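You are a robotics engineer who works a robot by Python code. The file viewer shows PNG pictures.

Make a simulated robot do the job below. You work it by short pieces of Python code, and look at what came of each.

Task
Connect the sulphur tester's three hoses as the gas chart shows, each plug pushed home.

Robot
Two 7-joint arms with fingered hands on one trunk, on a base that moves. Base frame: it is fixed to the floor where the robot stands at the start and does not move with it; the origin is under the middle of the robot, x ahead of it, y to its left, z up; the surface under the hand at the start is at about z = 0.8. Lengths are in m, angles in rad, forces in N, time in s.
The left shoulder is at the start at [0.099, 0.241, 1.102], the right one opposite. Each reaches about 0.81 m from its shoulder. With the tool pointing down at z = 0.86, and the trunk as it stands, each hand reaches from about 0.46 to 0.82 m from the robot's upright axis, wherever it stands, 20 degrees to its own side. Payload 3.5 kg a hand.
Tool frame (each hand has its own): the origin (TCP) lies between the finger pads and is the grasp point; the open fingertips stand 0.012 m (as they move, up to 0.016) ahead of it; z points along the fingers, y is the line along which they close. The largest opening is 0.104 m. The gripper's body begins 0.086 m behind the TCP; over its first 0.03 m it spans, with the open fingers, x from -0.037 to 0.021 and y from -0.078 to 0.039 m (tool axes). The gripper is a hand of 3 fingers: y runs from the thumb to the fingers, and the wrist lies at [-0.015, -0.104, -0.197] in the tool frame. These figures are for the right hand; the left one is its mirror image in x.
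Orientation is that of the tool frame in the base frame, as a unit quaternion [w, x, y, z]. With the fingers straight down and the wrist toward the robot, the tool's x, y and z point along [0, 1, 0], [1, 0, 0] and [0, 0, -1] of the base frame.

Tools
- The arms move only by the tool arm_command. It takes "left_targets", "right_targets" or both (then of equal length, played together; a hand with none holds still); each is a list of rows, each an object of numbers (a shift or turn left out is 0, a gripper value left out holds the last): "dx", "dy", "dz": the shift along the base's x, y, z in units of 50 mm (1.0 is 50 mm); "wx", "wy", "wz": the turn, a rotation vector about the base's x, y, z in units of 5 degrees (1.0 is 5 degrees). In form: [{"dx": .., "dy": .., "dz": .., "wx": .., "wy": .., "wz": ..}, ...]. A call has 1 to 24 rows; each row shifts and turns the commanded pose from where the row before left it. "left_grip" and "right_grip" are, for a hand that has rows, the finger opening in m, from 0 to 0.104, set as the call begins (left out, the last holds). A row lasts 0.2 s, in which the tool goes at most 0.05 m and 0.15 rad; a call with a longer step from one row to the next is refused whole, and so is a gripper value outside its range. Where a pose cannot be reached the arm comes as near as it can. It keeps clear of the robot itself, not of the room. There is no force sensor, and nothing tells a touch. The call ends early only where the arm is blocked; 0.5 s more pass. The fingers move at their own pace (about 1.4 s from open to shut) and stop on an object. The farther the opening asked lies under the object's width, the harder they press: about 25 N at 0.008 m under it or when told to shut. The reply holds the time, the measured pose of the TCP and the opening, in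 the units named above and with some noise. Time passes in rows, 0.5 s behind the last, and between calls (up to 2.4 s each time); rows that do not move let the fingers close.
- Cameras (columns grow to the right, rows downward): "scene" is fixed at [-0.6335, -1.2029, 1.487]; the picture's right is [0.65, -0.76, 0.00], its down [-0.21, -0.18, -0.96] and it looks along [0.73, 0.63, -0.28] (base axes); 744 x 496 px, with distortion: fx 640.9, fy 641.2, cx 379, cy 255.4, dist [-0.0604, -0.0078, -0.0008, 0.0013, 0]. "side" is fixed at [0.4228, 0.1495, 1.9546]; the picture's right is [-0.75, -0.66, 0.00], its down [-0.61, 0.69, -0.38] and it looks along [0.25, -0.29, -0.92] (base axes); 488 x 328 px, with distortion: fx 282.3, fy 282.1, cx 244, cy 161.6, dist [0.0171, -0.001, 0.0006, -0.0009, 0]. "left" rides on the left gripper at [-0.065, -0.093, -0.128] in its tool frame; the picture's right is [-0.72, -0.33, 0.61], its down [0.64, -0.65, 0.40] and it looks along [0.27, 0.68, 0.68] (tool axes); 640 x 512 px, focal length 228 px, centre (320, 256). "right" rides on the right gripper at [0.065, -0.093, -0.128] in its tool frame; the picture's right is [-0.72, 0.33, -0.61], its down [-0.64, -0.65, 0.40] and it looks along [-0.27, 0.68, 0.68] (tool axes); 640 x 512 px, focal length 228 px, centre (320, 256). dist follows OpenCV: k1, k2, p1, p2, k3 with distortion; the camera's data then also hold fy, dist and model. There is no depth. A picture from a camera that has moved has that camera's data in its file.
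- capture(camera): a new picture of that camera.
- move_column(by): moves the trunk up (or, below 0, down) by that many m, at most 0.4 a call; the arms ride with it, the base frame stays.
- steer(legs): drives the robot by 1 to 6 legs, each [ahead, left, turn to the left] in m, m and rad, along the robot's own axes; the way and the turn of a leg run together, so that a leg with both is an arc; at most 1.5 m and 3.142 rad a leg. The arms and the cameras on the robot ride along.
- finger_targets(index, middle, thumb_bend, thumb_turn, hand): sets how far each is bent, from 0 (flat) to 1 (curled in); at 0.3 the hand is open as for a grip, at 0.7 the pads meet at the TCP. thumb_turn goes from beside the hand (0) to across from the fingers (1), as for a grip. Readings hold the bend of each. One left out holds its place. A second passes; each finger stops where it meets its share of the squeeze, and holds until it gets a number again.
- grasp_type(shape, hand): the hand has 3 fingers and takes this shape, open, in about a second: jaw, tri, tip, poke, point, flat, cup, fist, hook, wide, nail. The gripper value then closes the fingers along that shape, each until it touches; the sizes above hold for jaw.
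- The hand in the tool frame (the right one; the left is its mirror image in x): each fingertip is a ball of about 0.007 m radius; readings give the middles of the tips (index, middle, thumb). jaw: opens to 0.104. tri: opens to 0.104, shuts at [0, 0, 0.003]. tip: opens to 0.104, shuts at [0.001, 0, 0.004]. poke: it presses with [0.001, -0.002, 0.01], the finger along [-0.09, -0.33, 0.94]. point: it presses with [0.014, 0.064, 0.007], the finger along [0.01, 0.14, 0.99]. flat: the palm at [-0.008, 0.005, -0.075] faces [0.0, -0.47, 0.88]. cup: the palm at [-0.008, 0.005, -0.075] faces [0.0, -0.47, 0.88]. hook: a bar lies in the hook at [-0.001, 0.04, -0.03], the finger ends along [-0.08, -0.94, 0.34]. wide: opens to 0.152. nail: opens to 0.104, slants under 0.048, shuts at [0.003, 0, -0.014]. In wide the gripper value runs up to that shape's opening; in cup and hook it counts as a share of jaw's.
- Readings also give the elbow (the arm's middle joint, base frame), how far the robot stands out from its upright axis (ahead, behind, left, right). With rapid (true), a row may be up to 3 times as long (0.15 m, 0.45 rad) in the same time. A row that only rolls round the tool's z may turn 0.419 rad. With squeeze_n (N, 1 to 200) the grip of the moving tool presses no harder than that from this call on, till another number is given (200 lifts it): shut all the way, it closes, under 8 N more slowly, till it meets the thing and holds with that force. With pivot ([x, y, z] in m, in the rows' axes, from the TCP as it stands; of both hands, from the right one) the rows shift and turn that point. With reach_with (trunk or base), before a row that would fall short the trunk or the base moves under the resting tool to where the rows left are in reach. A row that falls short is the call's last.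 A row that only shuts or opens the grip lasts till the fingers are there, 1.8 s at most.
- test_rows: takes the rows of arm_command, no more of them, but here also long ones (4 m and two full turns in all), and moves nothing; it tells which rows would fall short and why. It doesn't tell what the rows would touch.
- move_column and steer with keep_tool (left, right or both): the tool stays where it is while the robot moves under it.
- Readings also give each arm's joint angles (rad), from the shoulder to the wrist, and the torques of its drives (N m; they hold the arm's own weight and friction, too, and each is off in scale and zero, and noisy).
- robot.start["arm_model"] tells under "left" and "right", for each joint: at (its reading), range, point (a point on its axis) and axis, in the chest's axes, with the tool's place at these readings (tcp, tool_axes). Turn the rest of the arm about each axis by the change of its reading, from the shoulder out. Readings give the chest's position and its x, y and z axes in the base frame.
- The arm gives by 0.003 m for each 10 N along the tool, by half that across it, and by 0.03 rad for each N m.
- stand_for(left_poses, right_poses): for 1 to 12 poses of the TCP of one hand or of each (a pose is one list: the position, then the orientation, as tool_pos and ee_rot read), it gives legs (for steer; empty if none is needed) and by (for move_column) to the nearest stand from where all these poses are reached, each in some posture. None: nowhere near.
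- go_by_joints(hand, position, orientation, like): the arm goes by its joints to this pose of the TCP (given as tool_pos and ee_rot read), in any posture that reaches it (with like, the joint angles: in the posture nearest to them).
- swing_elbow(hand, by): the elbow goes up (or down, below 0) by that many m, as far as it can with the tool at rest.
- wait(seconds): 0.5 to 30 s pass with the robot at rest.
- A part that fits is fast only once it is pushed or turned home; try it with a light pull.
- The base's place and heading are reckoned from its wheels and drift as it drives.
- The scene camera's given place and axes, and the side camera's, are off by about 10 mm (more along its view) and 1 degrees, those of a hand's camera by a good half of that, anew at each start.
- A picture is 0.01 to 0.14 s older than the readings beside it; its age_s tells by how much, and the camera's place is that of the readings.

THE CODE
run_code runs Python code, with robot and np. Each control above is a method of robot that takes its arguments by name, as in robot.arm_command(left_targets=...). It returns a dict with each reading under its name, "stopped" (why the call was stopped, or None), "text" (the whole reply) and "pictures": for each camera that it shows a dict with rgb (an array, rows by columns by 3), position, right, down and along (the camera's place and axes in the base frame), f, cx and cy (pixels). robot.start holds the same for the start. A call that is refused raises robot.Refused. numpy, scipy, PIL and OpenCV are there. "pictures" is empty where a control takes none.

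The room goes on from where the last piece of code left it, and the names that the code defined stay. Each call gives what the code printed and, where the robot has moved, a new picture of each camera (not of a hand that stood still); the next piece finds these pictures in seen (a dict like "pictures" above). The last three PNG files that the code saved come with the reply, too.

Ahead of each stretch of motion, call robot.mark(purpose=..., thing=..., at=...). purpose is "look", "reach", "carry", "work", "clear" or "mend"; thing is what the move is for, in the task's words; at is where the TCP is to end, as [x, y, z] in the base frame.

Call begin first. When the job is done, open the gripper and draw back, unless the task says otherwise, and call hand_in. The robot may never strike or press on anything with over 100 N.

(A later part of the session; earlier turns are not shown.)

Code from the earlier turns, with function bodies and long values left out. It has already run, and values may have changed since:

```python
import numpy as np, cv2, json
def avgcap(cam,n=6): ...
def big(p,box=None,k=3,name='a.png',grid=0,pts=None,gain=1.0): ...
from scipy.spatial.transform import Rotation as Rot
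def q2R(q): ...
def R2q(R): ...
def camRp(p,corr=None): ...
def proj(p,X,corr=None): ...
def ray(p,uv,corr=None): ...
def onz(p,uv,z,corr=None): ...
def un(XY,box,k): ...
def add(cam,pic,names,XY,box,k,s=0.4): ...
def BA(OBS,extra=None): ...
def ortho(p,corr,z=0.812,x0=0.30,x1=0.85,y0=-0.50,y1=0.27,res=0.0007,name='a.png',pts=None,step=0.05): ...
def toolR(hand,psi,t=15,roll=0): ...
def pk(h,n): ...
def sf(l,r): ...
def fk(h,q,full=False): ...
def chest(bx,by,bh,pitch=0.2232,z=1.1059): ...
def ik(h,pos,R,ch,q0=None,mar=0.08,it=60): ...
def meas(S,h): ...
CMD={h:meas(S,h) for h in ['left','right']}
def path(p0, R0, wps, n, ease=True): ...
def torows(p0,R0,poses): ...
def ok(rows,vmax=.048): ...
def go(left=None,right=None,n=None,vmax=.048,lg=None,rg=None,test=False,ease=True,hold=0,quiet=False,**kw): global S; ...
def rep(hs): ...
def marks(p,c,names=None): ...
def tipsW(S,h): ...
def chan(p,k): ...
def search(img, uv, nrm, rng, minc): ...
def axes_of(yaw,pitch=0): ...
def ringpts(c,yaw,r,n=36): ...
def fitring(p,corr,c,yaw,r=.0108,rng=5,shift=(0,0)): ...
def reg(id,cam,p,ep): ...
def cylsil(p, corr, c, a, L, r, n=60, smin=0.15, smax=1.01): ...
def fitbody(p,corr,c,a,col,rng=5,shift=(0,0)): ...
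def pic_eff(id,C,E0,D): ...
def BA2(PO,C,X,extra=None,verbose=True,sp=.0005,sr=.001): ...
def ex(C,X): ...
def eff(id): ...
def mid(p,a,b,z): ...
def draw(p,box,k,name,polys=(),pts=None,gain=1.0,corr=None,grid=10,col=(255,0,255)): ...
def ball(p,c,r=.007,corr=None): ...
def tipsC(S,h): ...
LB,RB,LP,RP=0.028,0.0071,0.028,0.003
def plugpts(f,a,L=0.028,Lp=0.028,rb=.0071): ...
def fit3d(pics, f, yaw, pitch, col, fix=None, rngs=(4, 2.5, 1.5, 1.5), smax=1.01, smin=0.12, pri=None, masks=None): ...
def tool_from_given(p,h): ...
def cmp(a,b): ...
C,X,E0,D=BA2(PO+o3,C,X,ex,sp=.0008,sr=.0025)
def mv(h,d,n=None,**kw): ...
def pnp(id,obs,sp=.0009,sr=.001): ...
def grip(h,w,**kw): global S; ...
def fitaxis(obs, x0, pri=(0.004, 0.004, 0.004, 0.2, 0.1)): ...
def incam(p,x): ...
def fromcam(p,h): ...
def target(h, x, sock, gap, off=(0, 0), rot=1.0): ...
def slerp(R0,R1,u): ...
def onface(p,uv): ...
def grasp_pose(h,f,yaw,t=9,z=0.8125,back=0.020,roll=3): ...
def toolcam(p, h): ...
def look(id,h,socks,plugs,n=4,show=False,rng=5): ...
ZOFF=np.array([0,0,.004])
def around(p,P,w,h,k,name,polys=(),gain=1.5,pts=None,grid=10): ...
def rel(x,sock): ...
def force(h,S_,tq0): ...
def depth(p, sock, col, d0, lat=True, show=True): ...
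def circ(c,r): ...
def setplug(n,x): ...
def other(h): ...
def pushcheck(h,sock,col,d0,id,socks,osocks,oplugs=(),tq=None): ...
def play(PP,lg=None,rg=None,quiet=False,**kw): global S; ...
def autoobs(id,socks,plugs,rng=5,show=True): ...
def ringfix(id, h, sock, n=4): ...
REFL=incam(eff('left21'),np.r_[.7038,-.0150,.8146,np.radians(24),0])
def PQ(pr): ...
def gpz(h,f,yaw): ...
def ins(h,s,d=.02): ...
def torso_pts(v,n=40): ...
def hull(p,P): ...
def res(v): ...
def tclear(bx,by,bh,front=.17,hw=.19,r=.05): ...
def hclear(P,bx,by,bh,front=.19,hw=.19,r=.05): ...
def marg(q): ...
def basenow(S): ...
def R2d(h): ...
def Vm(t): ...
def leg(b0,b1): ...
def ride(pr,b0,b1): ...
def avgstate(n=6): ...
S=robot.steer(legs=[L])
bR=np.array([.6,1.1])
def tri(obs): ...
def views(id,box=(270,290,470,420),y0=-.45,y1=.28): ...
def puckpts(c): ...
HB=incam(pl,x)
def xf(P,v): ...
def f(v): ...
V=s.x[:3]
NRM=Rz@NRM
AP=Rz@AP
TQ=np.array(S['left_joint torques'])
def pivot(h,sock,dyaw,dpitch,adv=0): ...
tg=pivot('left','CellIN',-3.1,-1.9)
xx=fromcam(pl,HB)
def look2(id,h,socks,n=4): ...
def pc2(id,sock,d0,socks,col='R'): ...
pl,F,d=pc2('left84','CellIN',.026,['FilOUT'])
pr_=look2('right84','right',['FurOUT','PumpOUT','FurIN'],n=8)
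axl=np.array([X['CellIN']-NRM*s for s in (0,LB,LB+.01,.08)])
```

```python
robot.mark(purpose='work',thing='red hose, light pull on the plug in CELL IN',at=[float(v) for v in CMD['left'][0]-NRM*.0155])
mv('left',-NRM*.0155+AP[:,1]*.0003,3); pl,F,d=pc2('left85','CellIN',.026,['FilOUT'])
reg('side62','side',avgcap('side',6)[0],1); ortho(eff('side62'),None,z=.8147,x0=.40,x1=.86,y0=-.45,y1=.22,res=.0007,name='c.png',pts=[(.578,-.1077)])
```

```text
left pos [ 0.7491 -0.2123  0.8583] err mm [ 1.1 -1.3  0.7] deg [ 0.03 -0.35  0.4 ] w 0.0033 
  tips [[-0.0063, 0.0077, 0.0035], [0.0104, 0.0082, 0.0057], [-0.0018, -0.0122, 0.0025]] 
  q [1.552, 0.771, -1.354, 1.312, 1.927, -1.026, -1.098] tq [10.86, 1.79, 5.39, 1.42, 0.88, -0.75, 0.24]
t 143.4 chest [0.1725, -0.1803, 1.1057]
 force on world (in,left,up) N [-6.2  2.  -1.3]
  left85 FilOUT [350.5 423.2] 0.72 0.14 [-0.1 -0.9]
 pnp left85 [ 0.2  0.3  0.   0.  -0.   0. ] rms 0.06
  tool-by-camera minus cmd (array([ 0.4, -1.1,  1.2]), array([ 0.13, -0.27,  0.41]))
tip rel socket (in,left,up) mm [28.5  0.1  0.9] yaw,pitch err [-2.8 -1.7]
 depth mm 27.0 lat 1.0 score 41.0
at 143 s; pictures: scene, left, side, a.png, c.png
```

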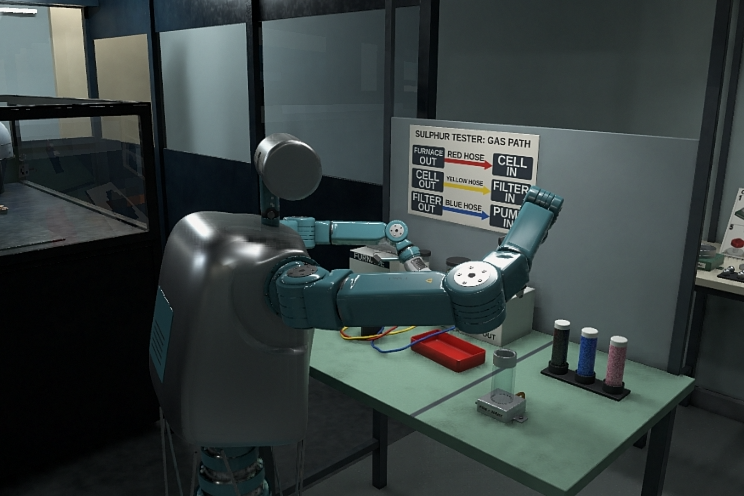

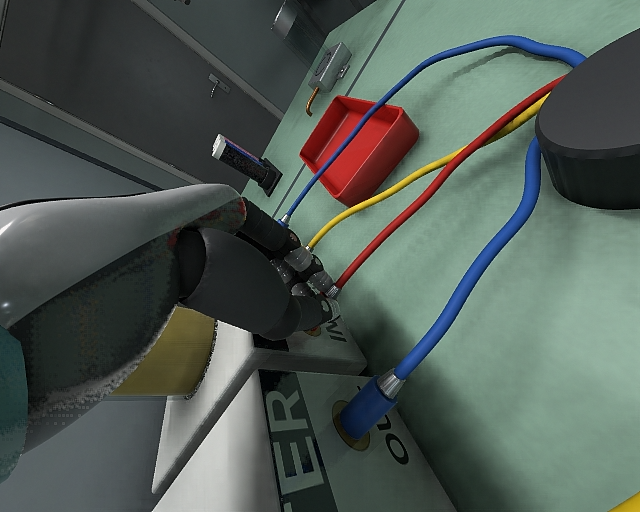

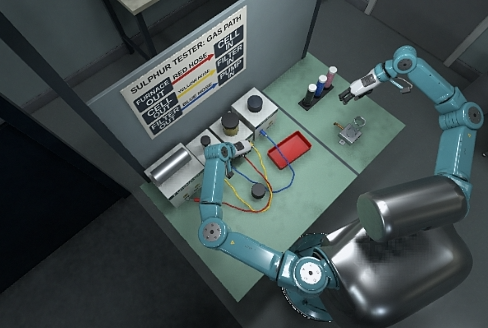

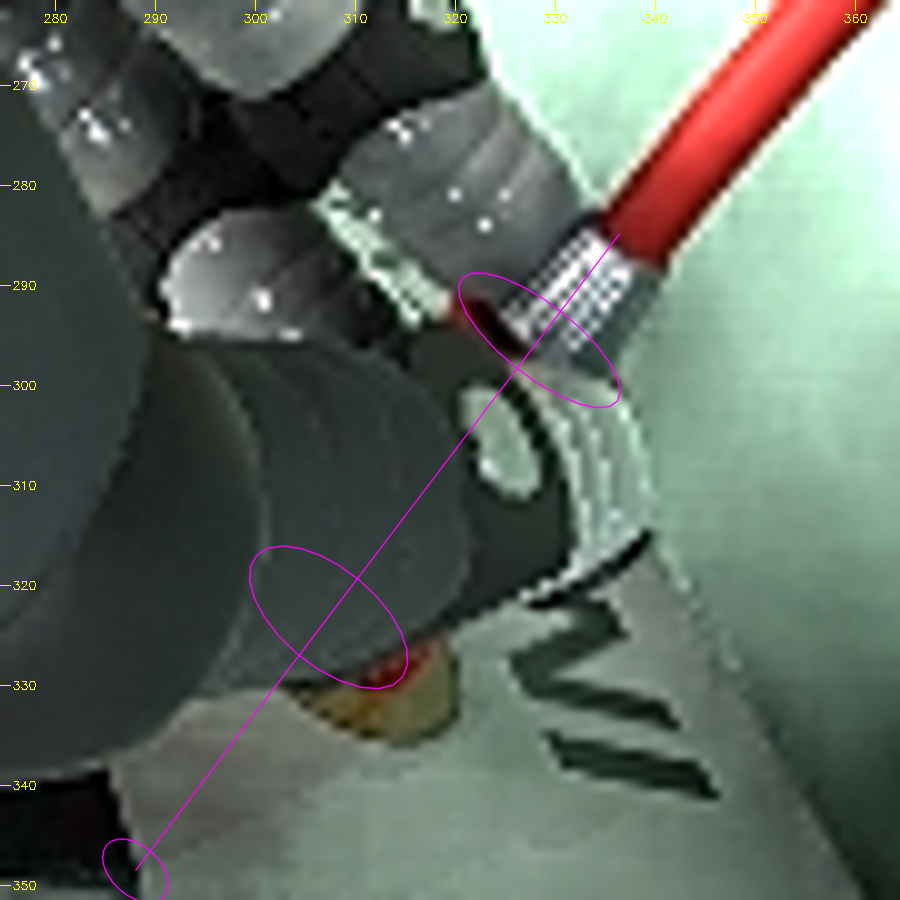

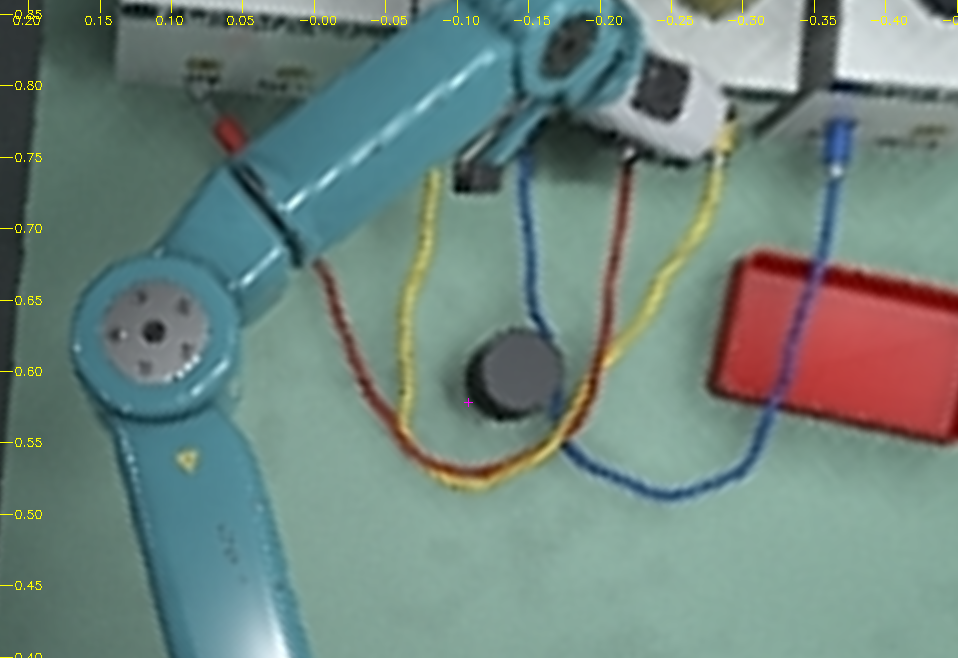

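```python
robot.mark(purpose='clear',thing='red hose plug in CELL IN',at=[float(v) for v in CMD['left'][0]+[-.003,0,.035]])
grip('left',0.026)
pl=look2('left86','left',['FilOUT']); d=depth(pl,'CellIN','R',.026)
draw(pl,(275,262,365,352),10,'a.png',plugpts(X['CellIN'],NRM),gain=2)
pr_=look2('right86','right',['FurOUT','PumpOUT','FurIN'],n=10)
big(pr_,(270,85,345,145),14,'b.png',grid=10,gain=1.5)
big(eff('side62'),(175,180,215,215),24,'c.png',grid=5,gain=1.6)
```

```text
left pos [ 0.7462 -0.2107  0.8554] err mm [-1.8  0.3 -2.2] deg [ 0.18 -0.15  0.29] w 0.0247 
  tips [[-0.0054, 0.0196, 0.0036], [0.0109, 0.0204, 0.0039], [0.0001, -0.0203, 0.0027]] 
  q [1.548, 0.773, -1.356, 1.316, 1.929, -1.028, -1.094] tq [13.84, 1.99, 7.26, -0.03, 0.48, 0.27, 0.04]
t 144.4 chest [0.1721, -0.1802, 1.1058]
  left86 FilOUT [344.7 425.7] 0.72 0.16 [ 2.  -0.1]
 pnp left86 [ 0.6 -0.4  0.7 -0.1 -0.1 -0. ] rms 0.21
  tool-by-camera minus cmd (array([-2.1, -0.5, -1. ]), array([0.28, 0.12, 0.28]))
 depth mm 27.2 lat 1.5 score 65.1
  right86 FurOUT [326.5 124. ] 0.86 0.28 [ 0.2 -0.2]
  right86 PumpOUT [323.3 246.6] 1.00 0.13 [ 0.5 -0.6]
  right86 FurIN [327.1 111.7] 1.00 0.32 [ 0.5 -0.4]
 pnp right86 [-0.3 -0.9 -0.7 -0.5  0.4 -0.2] rms 0.32
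  tool-by-camera minus cmd (array([-0.5,  1.4, -1.5]), array([0.06, 0.05, 0.  ]))
at 144 s; pictures: scene, left, side, a.png, b.png, c.png
```

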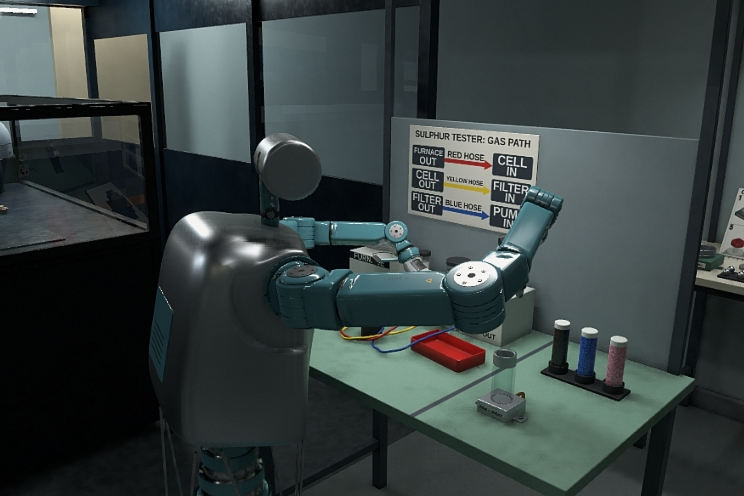

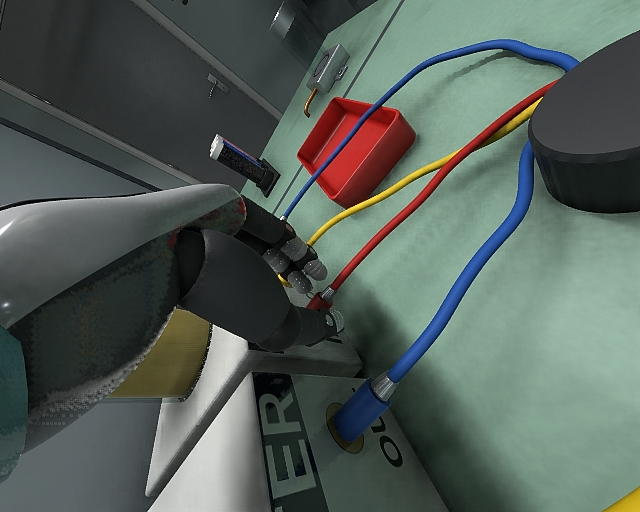

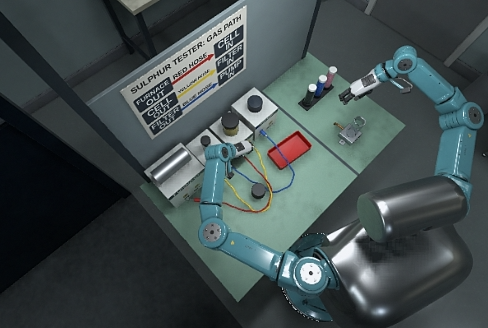

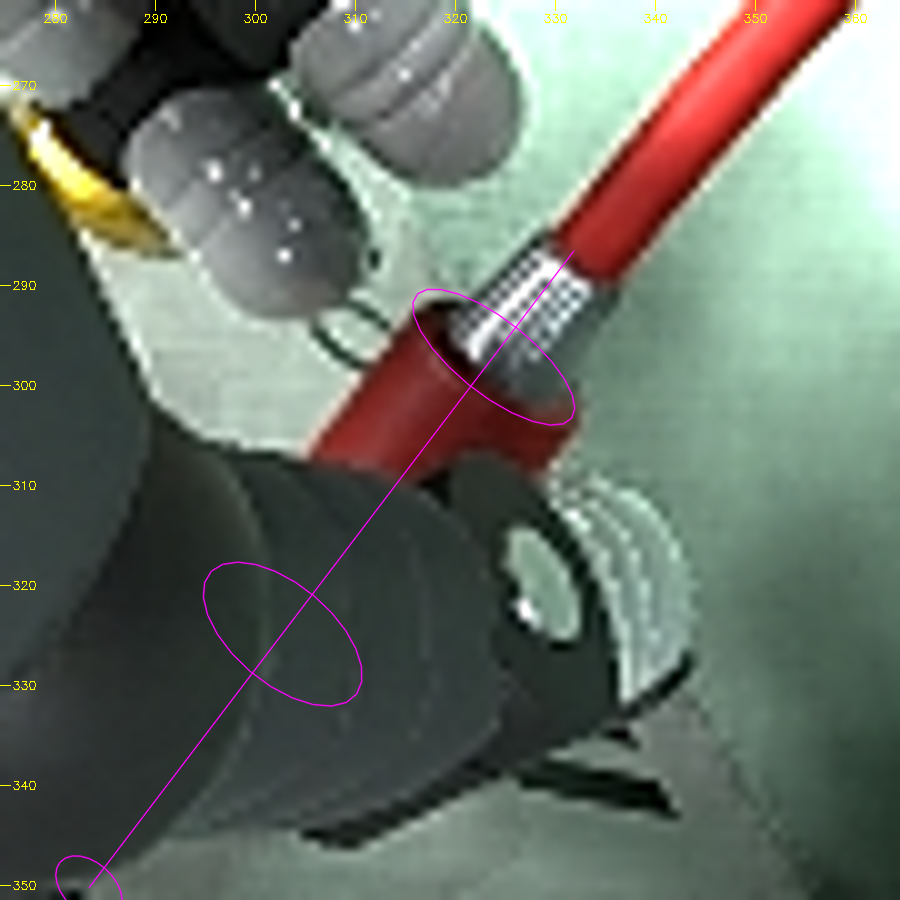

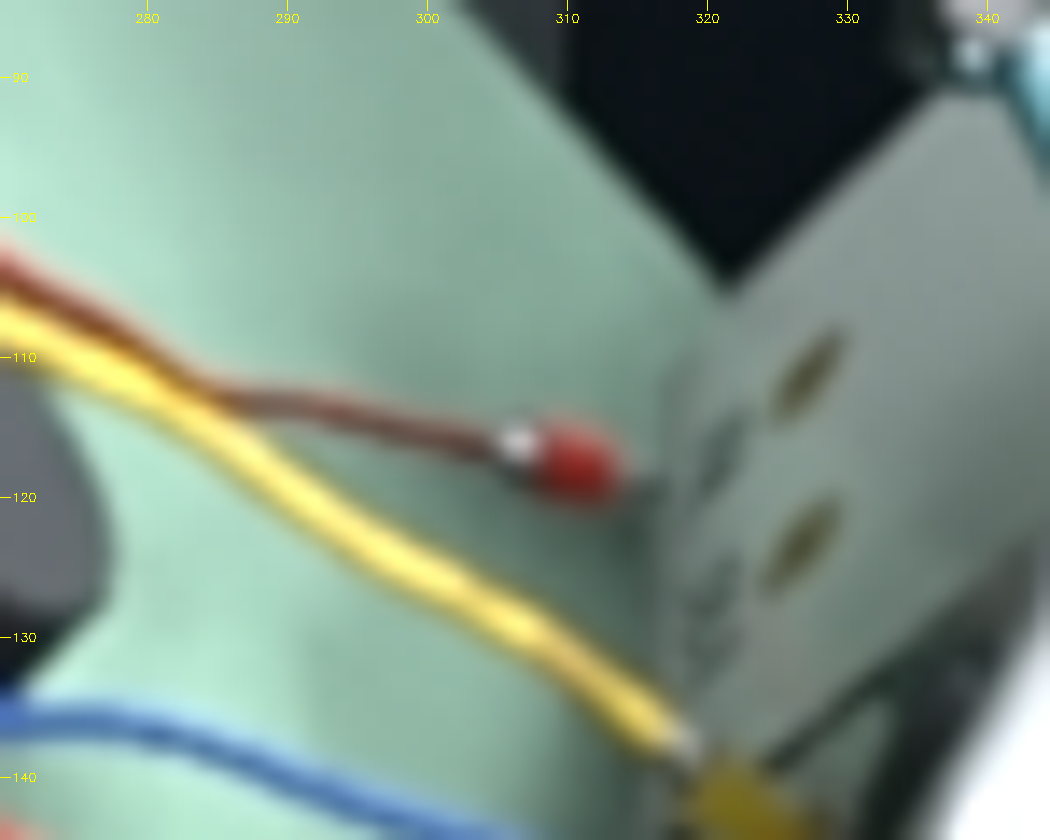

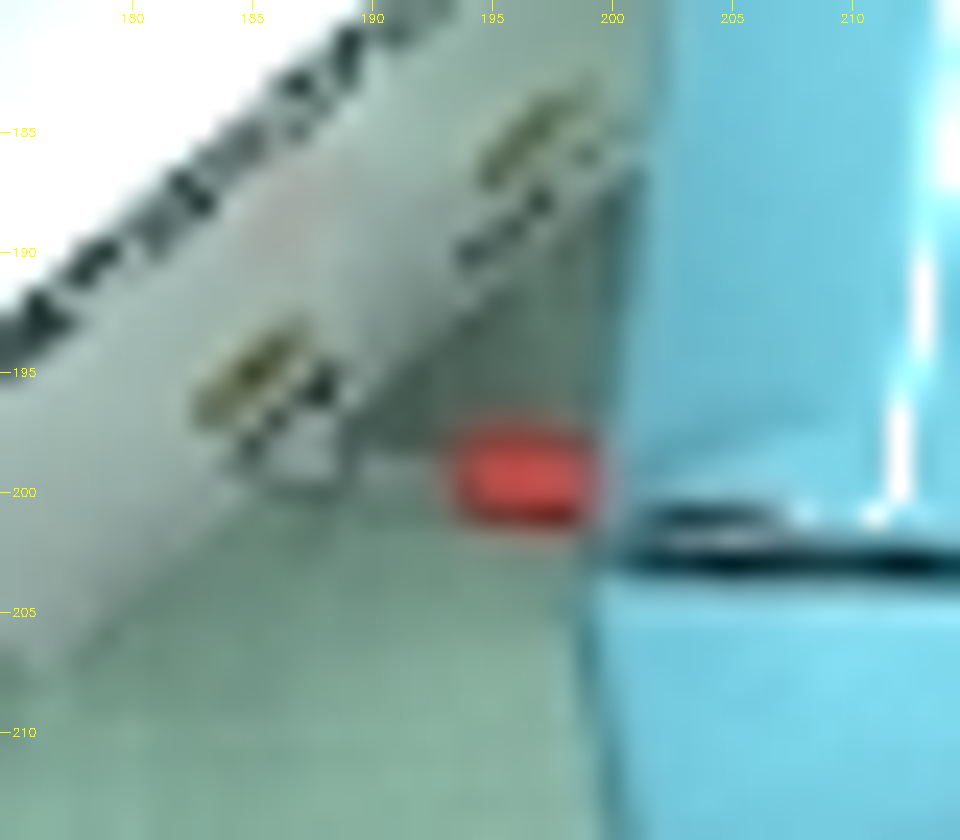

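```python
x1=np.r_[xf(np.array([.775,.066,.8147]),V),np.radians(36),0]
gp=gpz('left',x1[:3]+[.002,0,0],36); hv=(gp[0]+[-.014,-.004,.055],gp[1]); print(gp[0],hv[0])
robot.mark(purpose='reach',thing='red hose, plug for FURNACE OUT',at=[float(v) for v in gp[0]])
p0,R0=CMD['left']
wl=[(p0+[-.006,0,.036],R0),(np.array([.72,-.11,.908]),slerp(R0,hv[1],.4)),(np.array([.73,.005,.895]),slerp(R0,hv[1],.88)),hv]
go(left=wl,test=True); go(left=wl)
pl=look2('left87','left',['FurIN','FurOUT','CellIN'][:2],n=8)
x1b,sd,n=fit3d([pl],x1[:3],x1[3],0,'R',rngs=(6,4,2.5,1.5,1.5),pri=[.006,.006,.0002,.2,.005]); print(x1b,np.degrees(x1b[3:]),n)
around(pl,x1b[:3]-axes_of(x1b[3])[:,0]*.005,50,45,10,'a.png',plugpts(x1b[:3],axes_of(*x1b[3:])[:,0]),gain=1.9)
pr_=look2('right87','right',['PumpOUT'],n=8)
big(pr_,(270,55,360,145),11,'b.png',grid=10,gain=1.5)
```

```text
[0.758  0.0469 0.812 ] [0.744  0.0429 0.867 ]
11 every row is in reach
left fingertips at the last pose, as now bent (base frame): [[0.751, 0.024, 0.863], [0.764, 0.034, 0.865], [0.731, 0.06, 0.862]]
left pos [0.7433 0.0427 0.8653] err mm [-0.7 -0.2 -1.7] deg [ 0.1  -0.13  0.13] w 0.0249 
  tips [[-0.0054, 0.0196, 0.0036], [0.0109, 0.0204, 0.0039], [0.0001, -0.0203, 0.0027]] 
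  q [1.503, 1.536, -1.417, 1.873, 1.52, -0.728, -0.243] tq [7.01, 3.59, 7.69, -0.17, 0.05, 0.69, 0.06]
t 147.0 chest [0.1723, -0.1802, 1.1053]
  tool-by-camera minus cmd (array([-1.7,  1.6, -1.2]), array([-0.03,  0.  ,  0.24]))
[ 0.7729  0.0617  0.8147  0.6103 -0.0001] [34.9668 -0.0075] [28]
  right87 PumpOUT [323.3 246.6] 1.00 0.13 [ 0.5 -0.6]
 pnp right87 [-0.3 -0.8 -0.9 -0.5  0.5 -0.3] rms 0.27
  tool-by-camera minus cmd (array([-0.4,  1.5, -1.7]), array([ 0.05,  0.06, -0.01]))
at 147 s; pictures: scene, left, side, a.png, b.png
```

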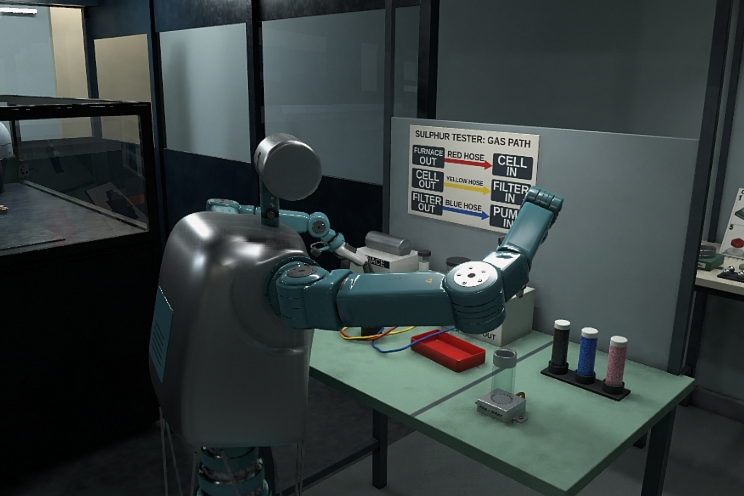

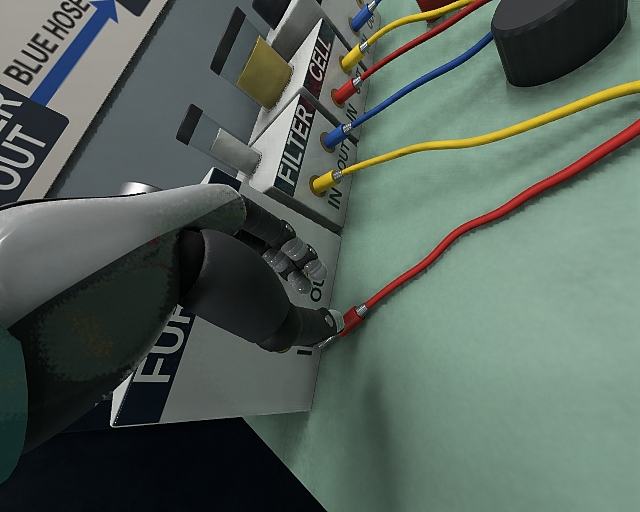

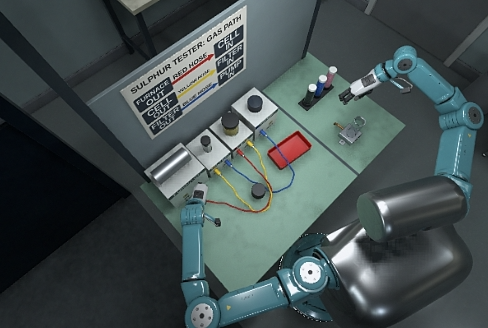

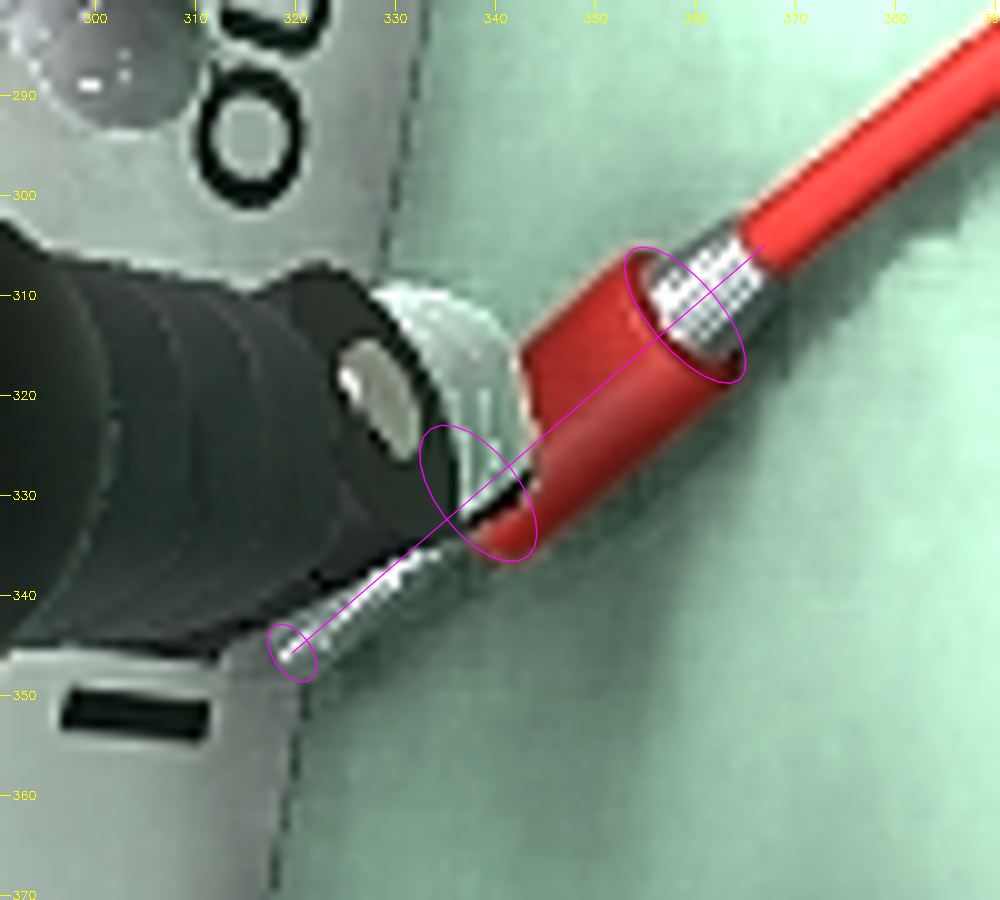

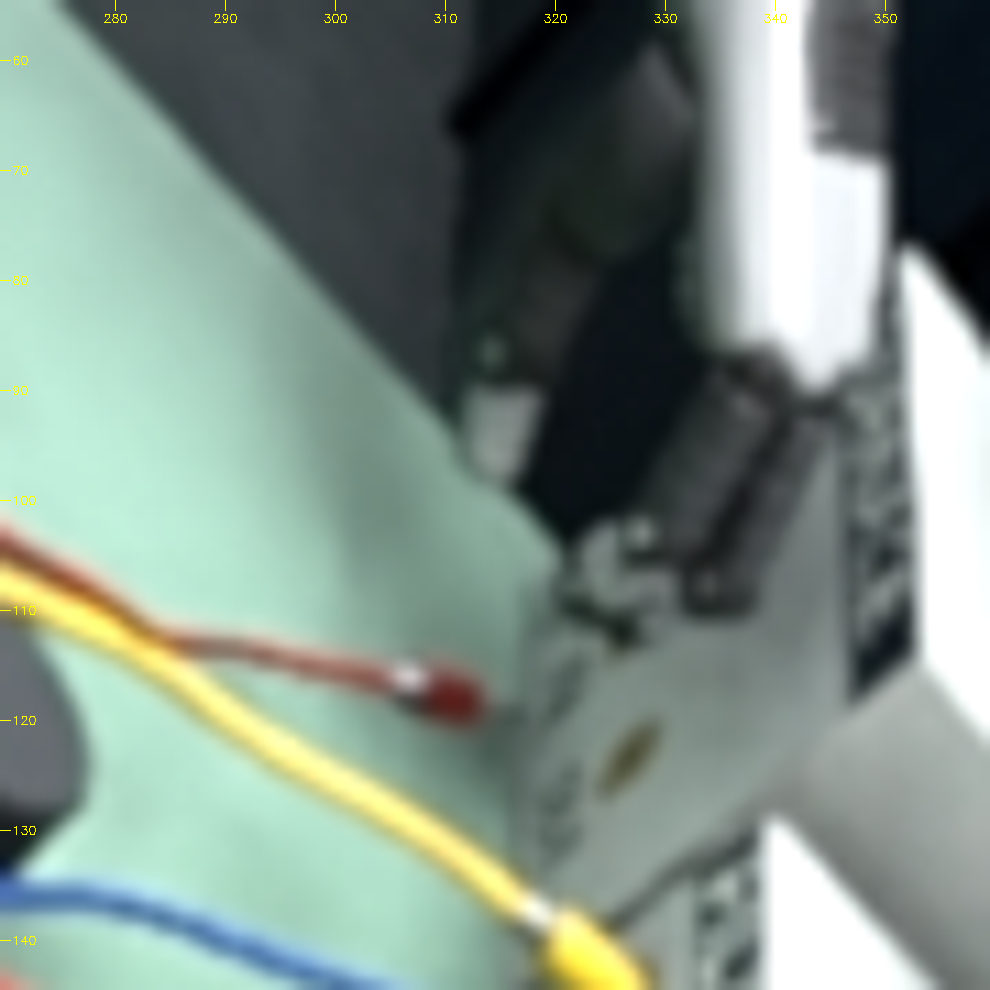

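```python
p62=eff('right62'); Pt,Rt=toolcam(eff('left62'),'left'); Pt=Pt+ZOFF
def onplane(p,uv,xt):
    c,d=ray(p,uv); c=Rt.T@(c-Pt); d=Rt.T@d; return c+d*(xt-c[0])/d[0]
for nm,uv,xt in [('tip',(138.6,147.5),.0114),('DIP',(129.8,137.2),.020),('PIP',(128.5,115.2),.021),('DIPout',(124,135),.012),('PIPout',(122.3,113),.012),('thumbtip',(169,173),0)]:
    print(nm,(onplane(p62,bR+uv,xt)*1e3).round(1))
big(p62,(105,40,225,190),7,'a.png',grid=10,gain=1.5)
ref=fromcam(pl,REFL); cor=x1b[:3]-ref[:3]; print(cor,np.degrees(x1b[3]-ref[3]))
print('face base', [((onz(pl,uv,.8077)-X['FurIN'])@NRM*1e3).round(1) for uv in [(332.5,285),(329,305),(320.5,355),(318,369)]])
```

```text
tip [11.4 22.1  0.4]
DIP [ 20.   32.6 -10.7]
PIP [ 21.   45.3 -38.2]
DIPout [12.  43.5  3.7]
PIPout [ 12.   57.  -23.4]
thumbtip [  0.  -22.4   3.4]
[ 0.0088  0.0031 -0.0507] -0.9896633251879056
face base [np.float64(0.0), np.float64(-0.1), np.float64(-0.9), np.float64(-0.9)]
at 147 s; pictures: a.png
```

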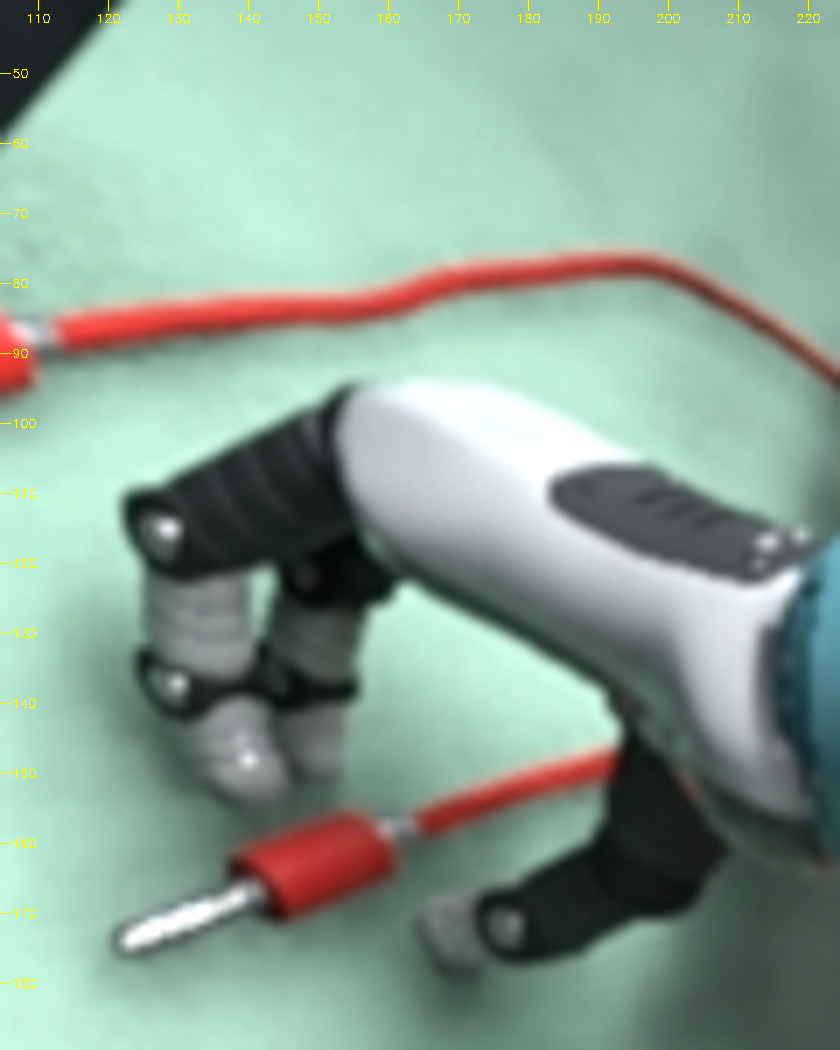

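```python
yawc=36+np.degrees(x1b[3]-ref[3])-3
lft=axes_of(np.radians(35))[:,1]
gp=(np.r_[CMD['left'][0][:2]+cor[:2]+lft[:2]*.001,.8118],toolR('left',yawc,9,-3)); print(gp[0],yawc)
TQ=np.array(S['left_joint torques'])
go(left=[(gp[0]+[-.002,0,.024],gp[1]),gp],n=5); force('left',S,TQ)
pl=look2('left88','left',['FurIN','FurOUT'],n=6)
ref=fromcam(pl,REFL); print(ref)
draw(pl,(265,255,365,355),10,'a.png',plugpts(ref[:3],axes_of(*ref[3:])[:,0]),gain=2.2)
pr_=look2('right88','right',['PumpOUT'],n=8)
big(pr_,(270,65,360,155),11,'b.png',grid=10,gain=1.7)
```

```text
[0.7523 0.0468 0.8118] 32.010336674812095
left pos [0.7509 0.0475 0.8143] err mm [-1.4  0.7  2.5] deg [ 0.17 -0.12  0.41] w 0.0255 
  tips [[-0.0054, 0.0196, 0.0036], [0.0109, 0.0204, 0.0039], [0.0001, -0.0203, 0.0027]] 
  q [1.401, 1.478, -1.468, 1.759, 1.609, -0.59, -0.438] tq [5.92, 3.48, 5.66, -0.79, -0.15, 0.19, -0.01]
t 148.5 chest [0.1723, -0.1803, 1.1057]
 force on world (in,left,up) N [ 0.5  0.7 -4.4]
  left88 FurIN [230.3 330.9] 0.50 0.12 [0.2 1. ]
 pnp left88 [ 0.1 -0.6  0.3 -0.  -0.1 -0.1] rms 0.19
  tool-by-camera minus cmd (array([-1.8,  0.5,  2.7]), array([ 0.2 , -0.13,  0.38]))
[0.7731 0.0599 0.8142 0.5605 0.007 ]
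  right88 PumpOUT [323.4 246.6] 1.00 0.14 [-0.2 -0.5]
 pnp right88 [ 0.4 -0.8 -0.  -0.3 -0.2 -0.4] rms 0.21
  tool-by-camera minus cmd (array([-0.4,  1.5, -1.5]), array([0.01, 0.08, 0.03]))
at 149 s; pictures: scene, left, side, a.png, b.png
```

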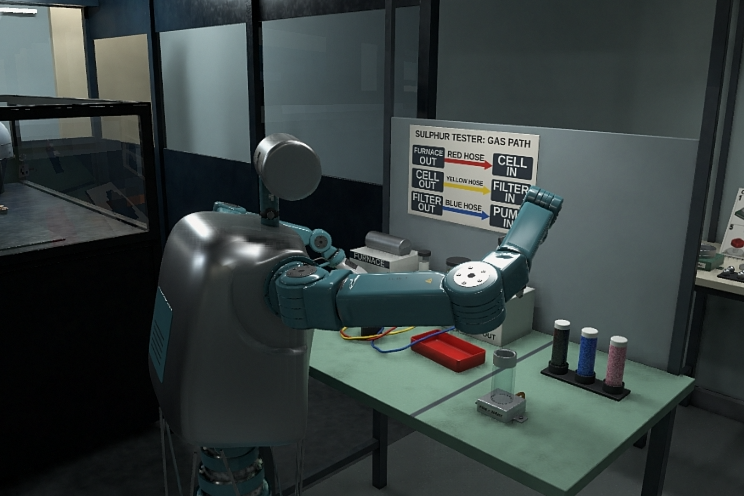

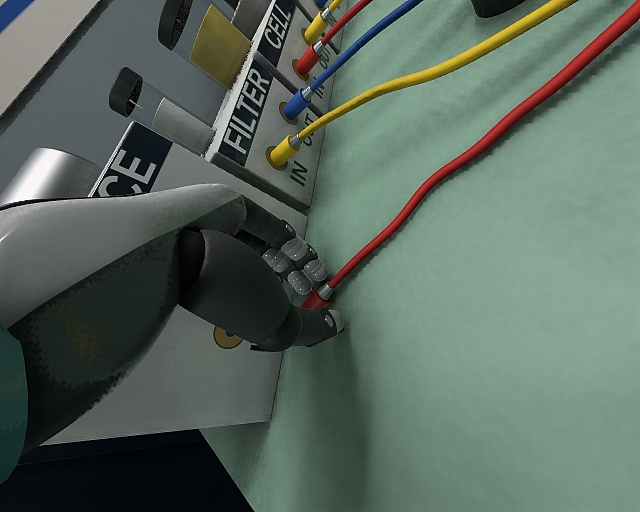

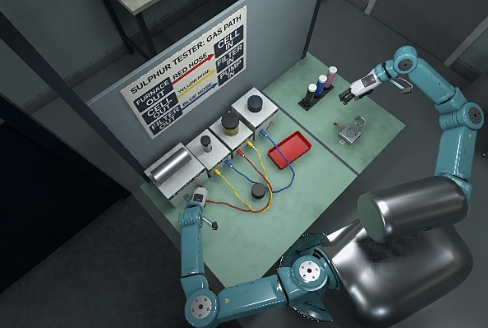

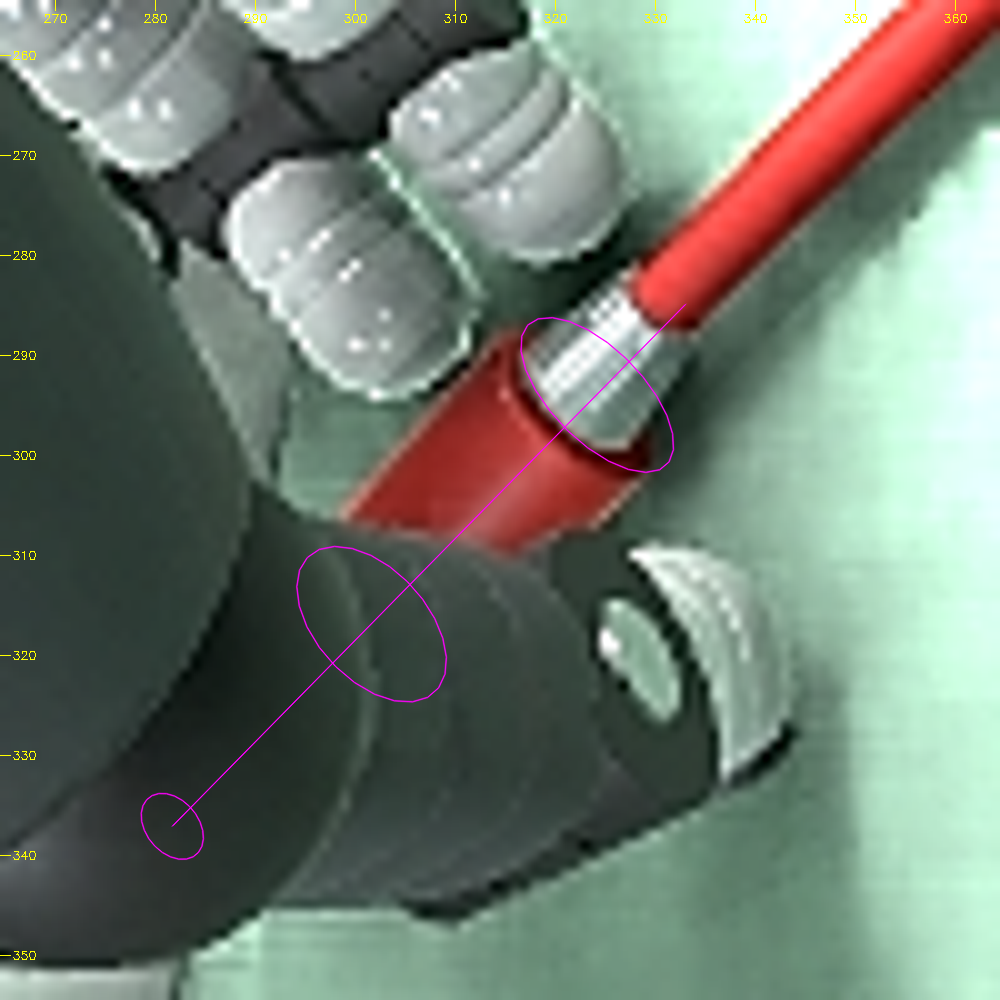

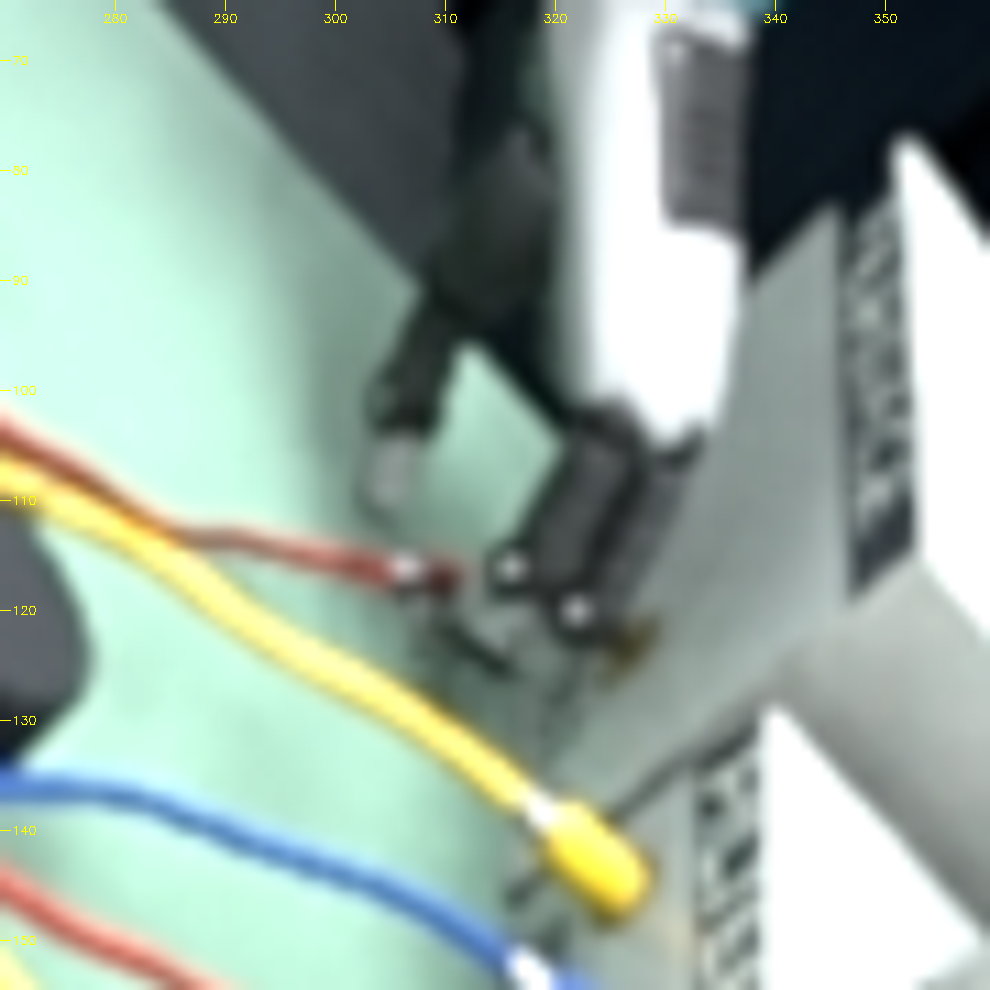

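```python
# check of the one-camera method against the last insertion
p76=eff('left76'); r76=fromcam(p76,REFL); xo=fromcam(p76,HB)
xt=fitaxis([(p76,LP,(286.6,349.0),.4,.8),(p76,-.038,(335.0,287.3),.4,.8)],r76,pri=(.005,.005,.0003,.3,.005))
tipof=lambda x:x[:3]+axes_of(*x[3:])[:,0]*LP
print('vs used: tip',((tipof(xt)-tipof(xo))*1e3).round(1),'ang',np.degrees(xt[3:]-xo[3:]).round(1))
mv('left',axes_of(np.radians(35))[:,0]*.0014,1,quiet=True)
grip('left',0.0,squeeze_n=9)
pl=look2('left89','left',['FurIN'],n=6); ref=fromcam(pl,REFL); print(ref)
draw(pl,(265,262,355,362),10,'a.png',plugpts(ref[:3],axes_of(*ref[3:])[:,0]),gain=2.4)
```

```text
front [ 0.4591 -0.4092  0.8335] tip [ 0.4532 -0.4366  0.8333] yaw,pitch [-102.2   -0.3] sd [0.4 0.5 0.3 0.5 0.3] res [ 0.5  1.2 -0.1 -1. ]
vs used: tip [0.9 0.1 1.2] ang [1.5 1.8]
left pos [0.7528 0.0485 0.8132] err mm [-0.6  0.9  1.4] deg [ 0.21 -0.23  0.41] w 0.0067 
  tips [[-0.0064, 0.0089, 0.0039], [0.0108, 0.0105, 0.0033], [0.0008, -0.0131, 0.0031]] 
  q [1.401, 1.477, -1.466, 1.752, 1.616, -0.59, -0.449] tq [5.49, 3.49, 5.76, -0.33, 0.07, 0.44, -0.02]
t 150.6 chest [0.1724, -0.1802, 1.1056]
  left89 FurIN [230.7 329.7] 0.61 0.32 [-0.3 -0.6]
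 pnp left89 [-0.1  0.3 -0.2  0.   0.   0.1] rms 0.12
  tool-by-camera minus cmd (array([-1.1,  0.3,  2.1]), array([ 0.15, -0.08,  0.4 ]))
[0.775  0.0605 0.8137 0.5608 0.006 ]
at 151 s; pictures: scene, left, side, a.png
```

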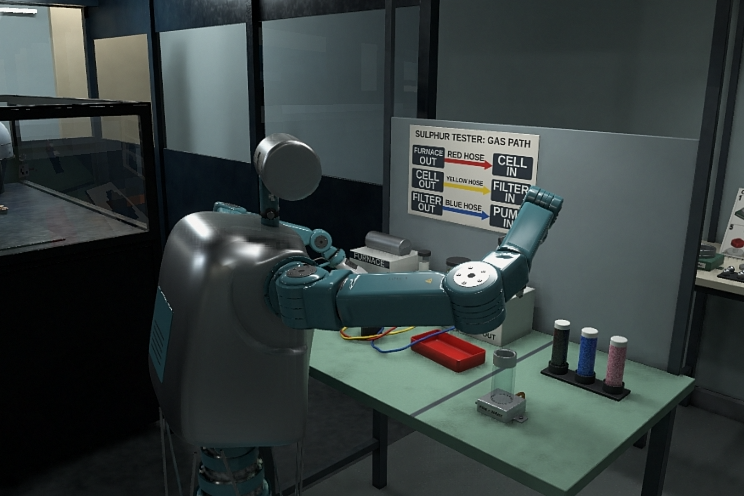

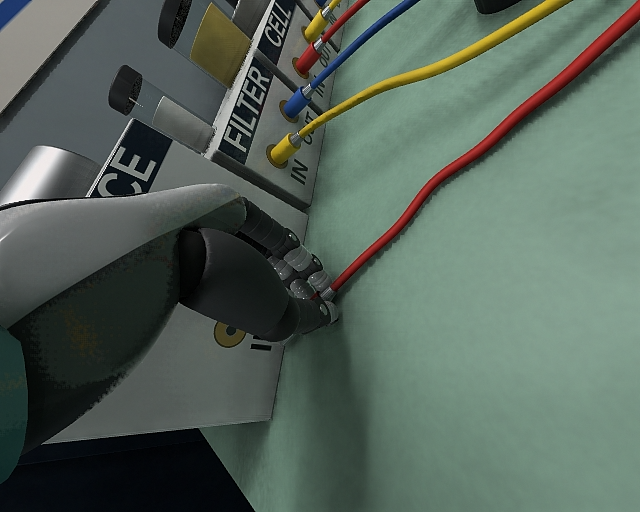

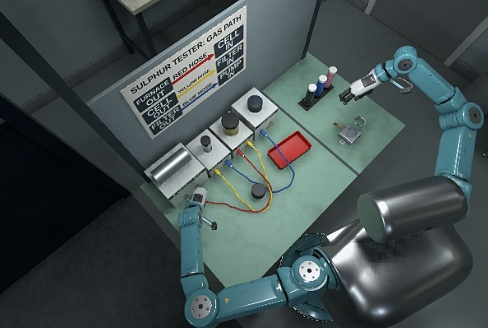

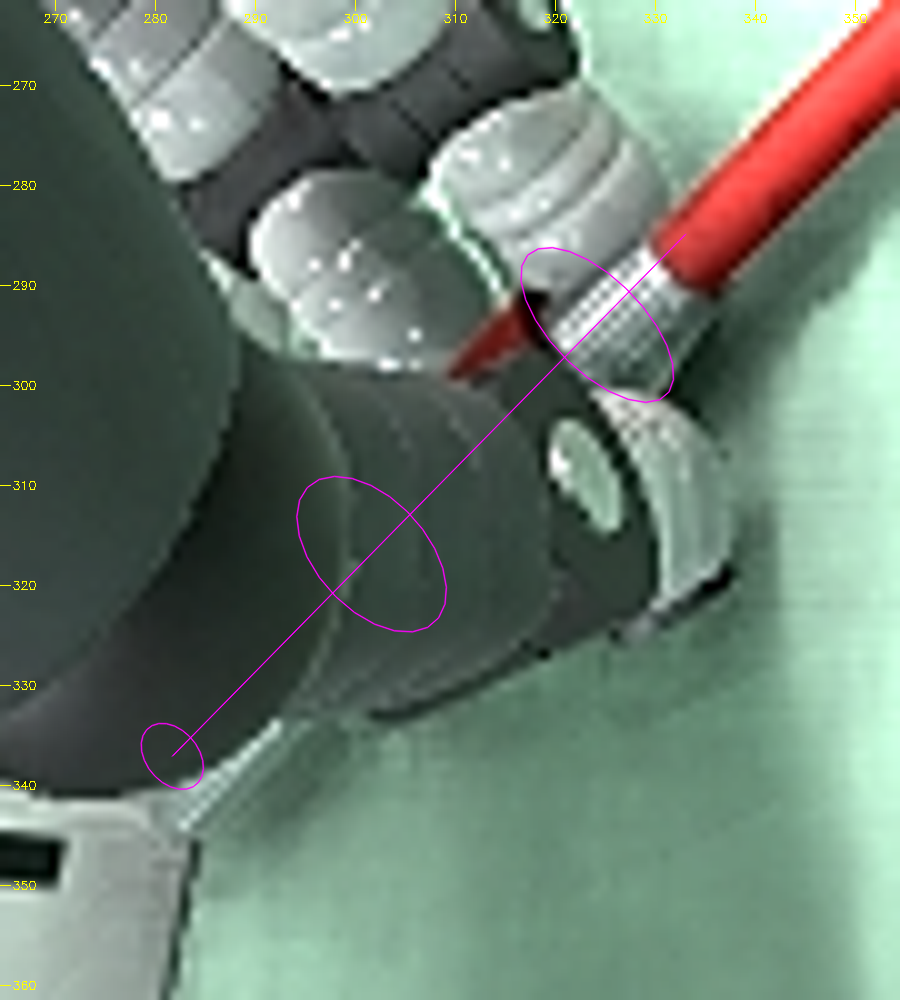

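```python
x=fitaxis([(pl,LP,(282.9,344.0),.5,1.2),(pl,-.038,(332.7,287.4),.4,.8)],np.r_[ref[:2],.8147,ref[3],0],pri=(.005,.005,.0003,.3,.005))
print(x[:3]-ref[:3],np.degrees(x[3:]-ref[3:])); HB=incam(pl,x); HB0=HB
p0,R0=CMD['left']; tl=R0.T@(tipof(x)-ZOFF-toolcam(pl,'left')[0])
tg=target('left',x,'FurOUT',.015); tg=(tg[0]+[0,0,.0018],tg[1]); print(tg[0])
wl=[(p0+[-.007,-.003,.014],slerp(R0,tg[1],.05)),(np.array([.731,.033,.846]),slerp(R0,tg[1],.5)),tg]
for P,R in path(p0,R0,wl,9): print(P.round(3),'gap %.1f'%((X['FurOUT']-(P+R@tl))@NRM*1e3))
robot.mark(purpose='carry',thing='red hose, plug to FURNACE OUT',at=[float(v) for v in tg[0]])
go(left=wl,n=9)
pl=look2('left90','left',['FurOUT','FurIN'],n=6); xx=fromcam(pl,HB); rel(xx,'FurOUT')
pp=plugpts(xx[:3],axes_of(*xx[3:])[:,0])
draw(pl,(250,272,350,378),9,'a.png',pp,pts=[X['FurOUT']],gain=2)
pr_=look2('right90','right',['FurOUT','PumpOUT'],n=10)
axl=np.array([xx[:3]+axes_of(*xx[3:])[:,0]*s for s in (LP,0,-.028,-.038,-.058)])
around(pr_,X['FurOUT']-NRM*.045,24,20,22,'b.png',[axl],pts=list(axl)+[X['FurOUT']],gain=1.7)
reg('side63','side',avgcap('side',6)[0],1); ortho(eff('side63'),None,z=.8147,x0=.40,x1=.86,y0=-.45,y1=.22,res=.0007,name='c.png',pts=[(.578,-.1077)])
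```

```text
front [0.7723 0.0647 0.8147] tip [0.7951 0.081  0.8146] yaw,pitch [35.7 -0. ] sd [0.6 0.4 0.3 0.6 0.3] res [ 0.3  0.6 -0.  -0.3]
[-0.0026  0.0042  0.001 ] [ 3.6122 -0.3859]
[0.7265 0.0193 0.8552]
[0.746 0.044 0.826] gap 10.4
[0.741 0.041 0.834] gap 13.2
[0.736 0.038 0.84 ] gap 14.9
[0.732 0.035 0.844] gap 15.5
[0.73  0.031 0.848] gap 15.1
[0.728 0.028 0.851] gap 14.9
[0.727 0.024 0.853] gap 14.7
[0.727 0.021 0.855] gap 14.5
[0.727 0.019 0.855] gap 14.3
left pos [0.7257 0.0195 0.8541] err mm [-0.8  0.2 -1.1] deg [ 0.01 -0.05  0.36] w 0.0062 
  tips [[-0.0061, 0.01, 0.0037], [0.0108, 0.0105, 0.0033], [0.0008, -0.0131, 0.0031]] 
  q [1.548, 1.367, -1.452, 1.543, 2.173, -1.08, -1.398] tq [8.55, 2.76, 7.59, -0.87, 0.52, 0.0, 0.03]
t 152.8 chest [0.174, -0.1819, 1.1036]
  left90 FurOUT [271.9 357.8] 1.00 0.06 [ 1.  -0.9]
  left90 FurIN [288.1 446.7] 1.00 0.12 [ 1.2 -1.4]
 pnp left90 [ 0.7  0.3  0.6 -0.1 -0.2  0.2] rms 0.11
  tool-by-camera minus cmd (array([-2. , -0. ,  0.7]), array([-0.04,  0.15,  0.32]))
tip rel socket (in,left,up) mm [-16.2  -1.1   0. ] yaw,pitch err [-0.1 -0.3]
  right90 FurOUT [326.7 123.5] 1.00 0.28 [ 0.1 -0.1]
  right90 PumpOUT [323.3 246.5] 1.00 0.13 [0.4 0.1]
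 pnp right90 [-0.2  0.4 -0.7  0.1  0.3 -0.4] rms 0.43
  tool-by-camera minus cmd (array([-0. ,  1.1, -1.4]), array([-0.  ,  0.05,  0.06]))
at 153 s; pictures: scene, left, side, a.png, b.png, c.png
```

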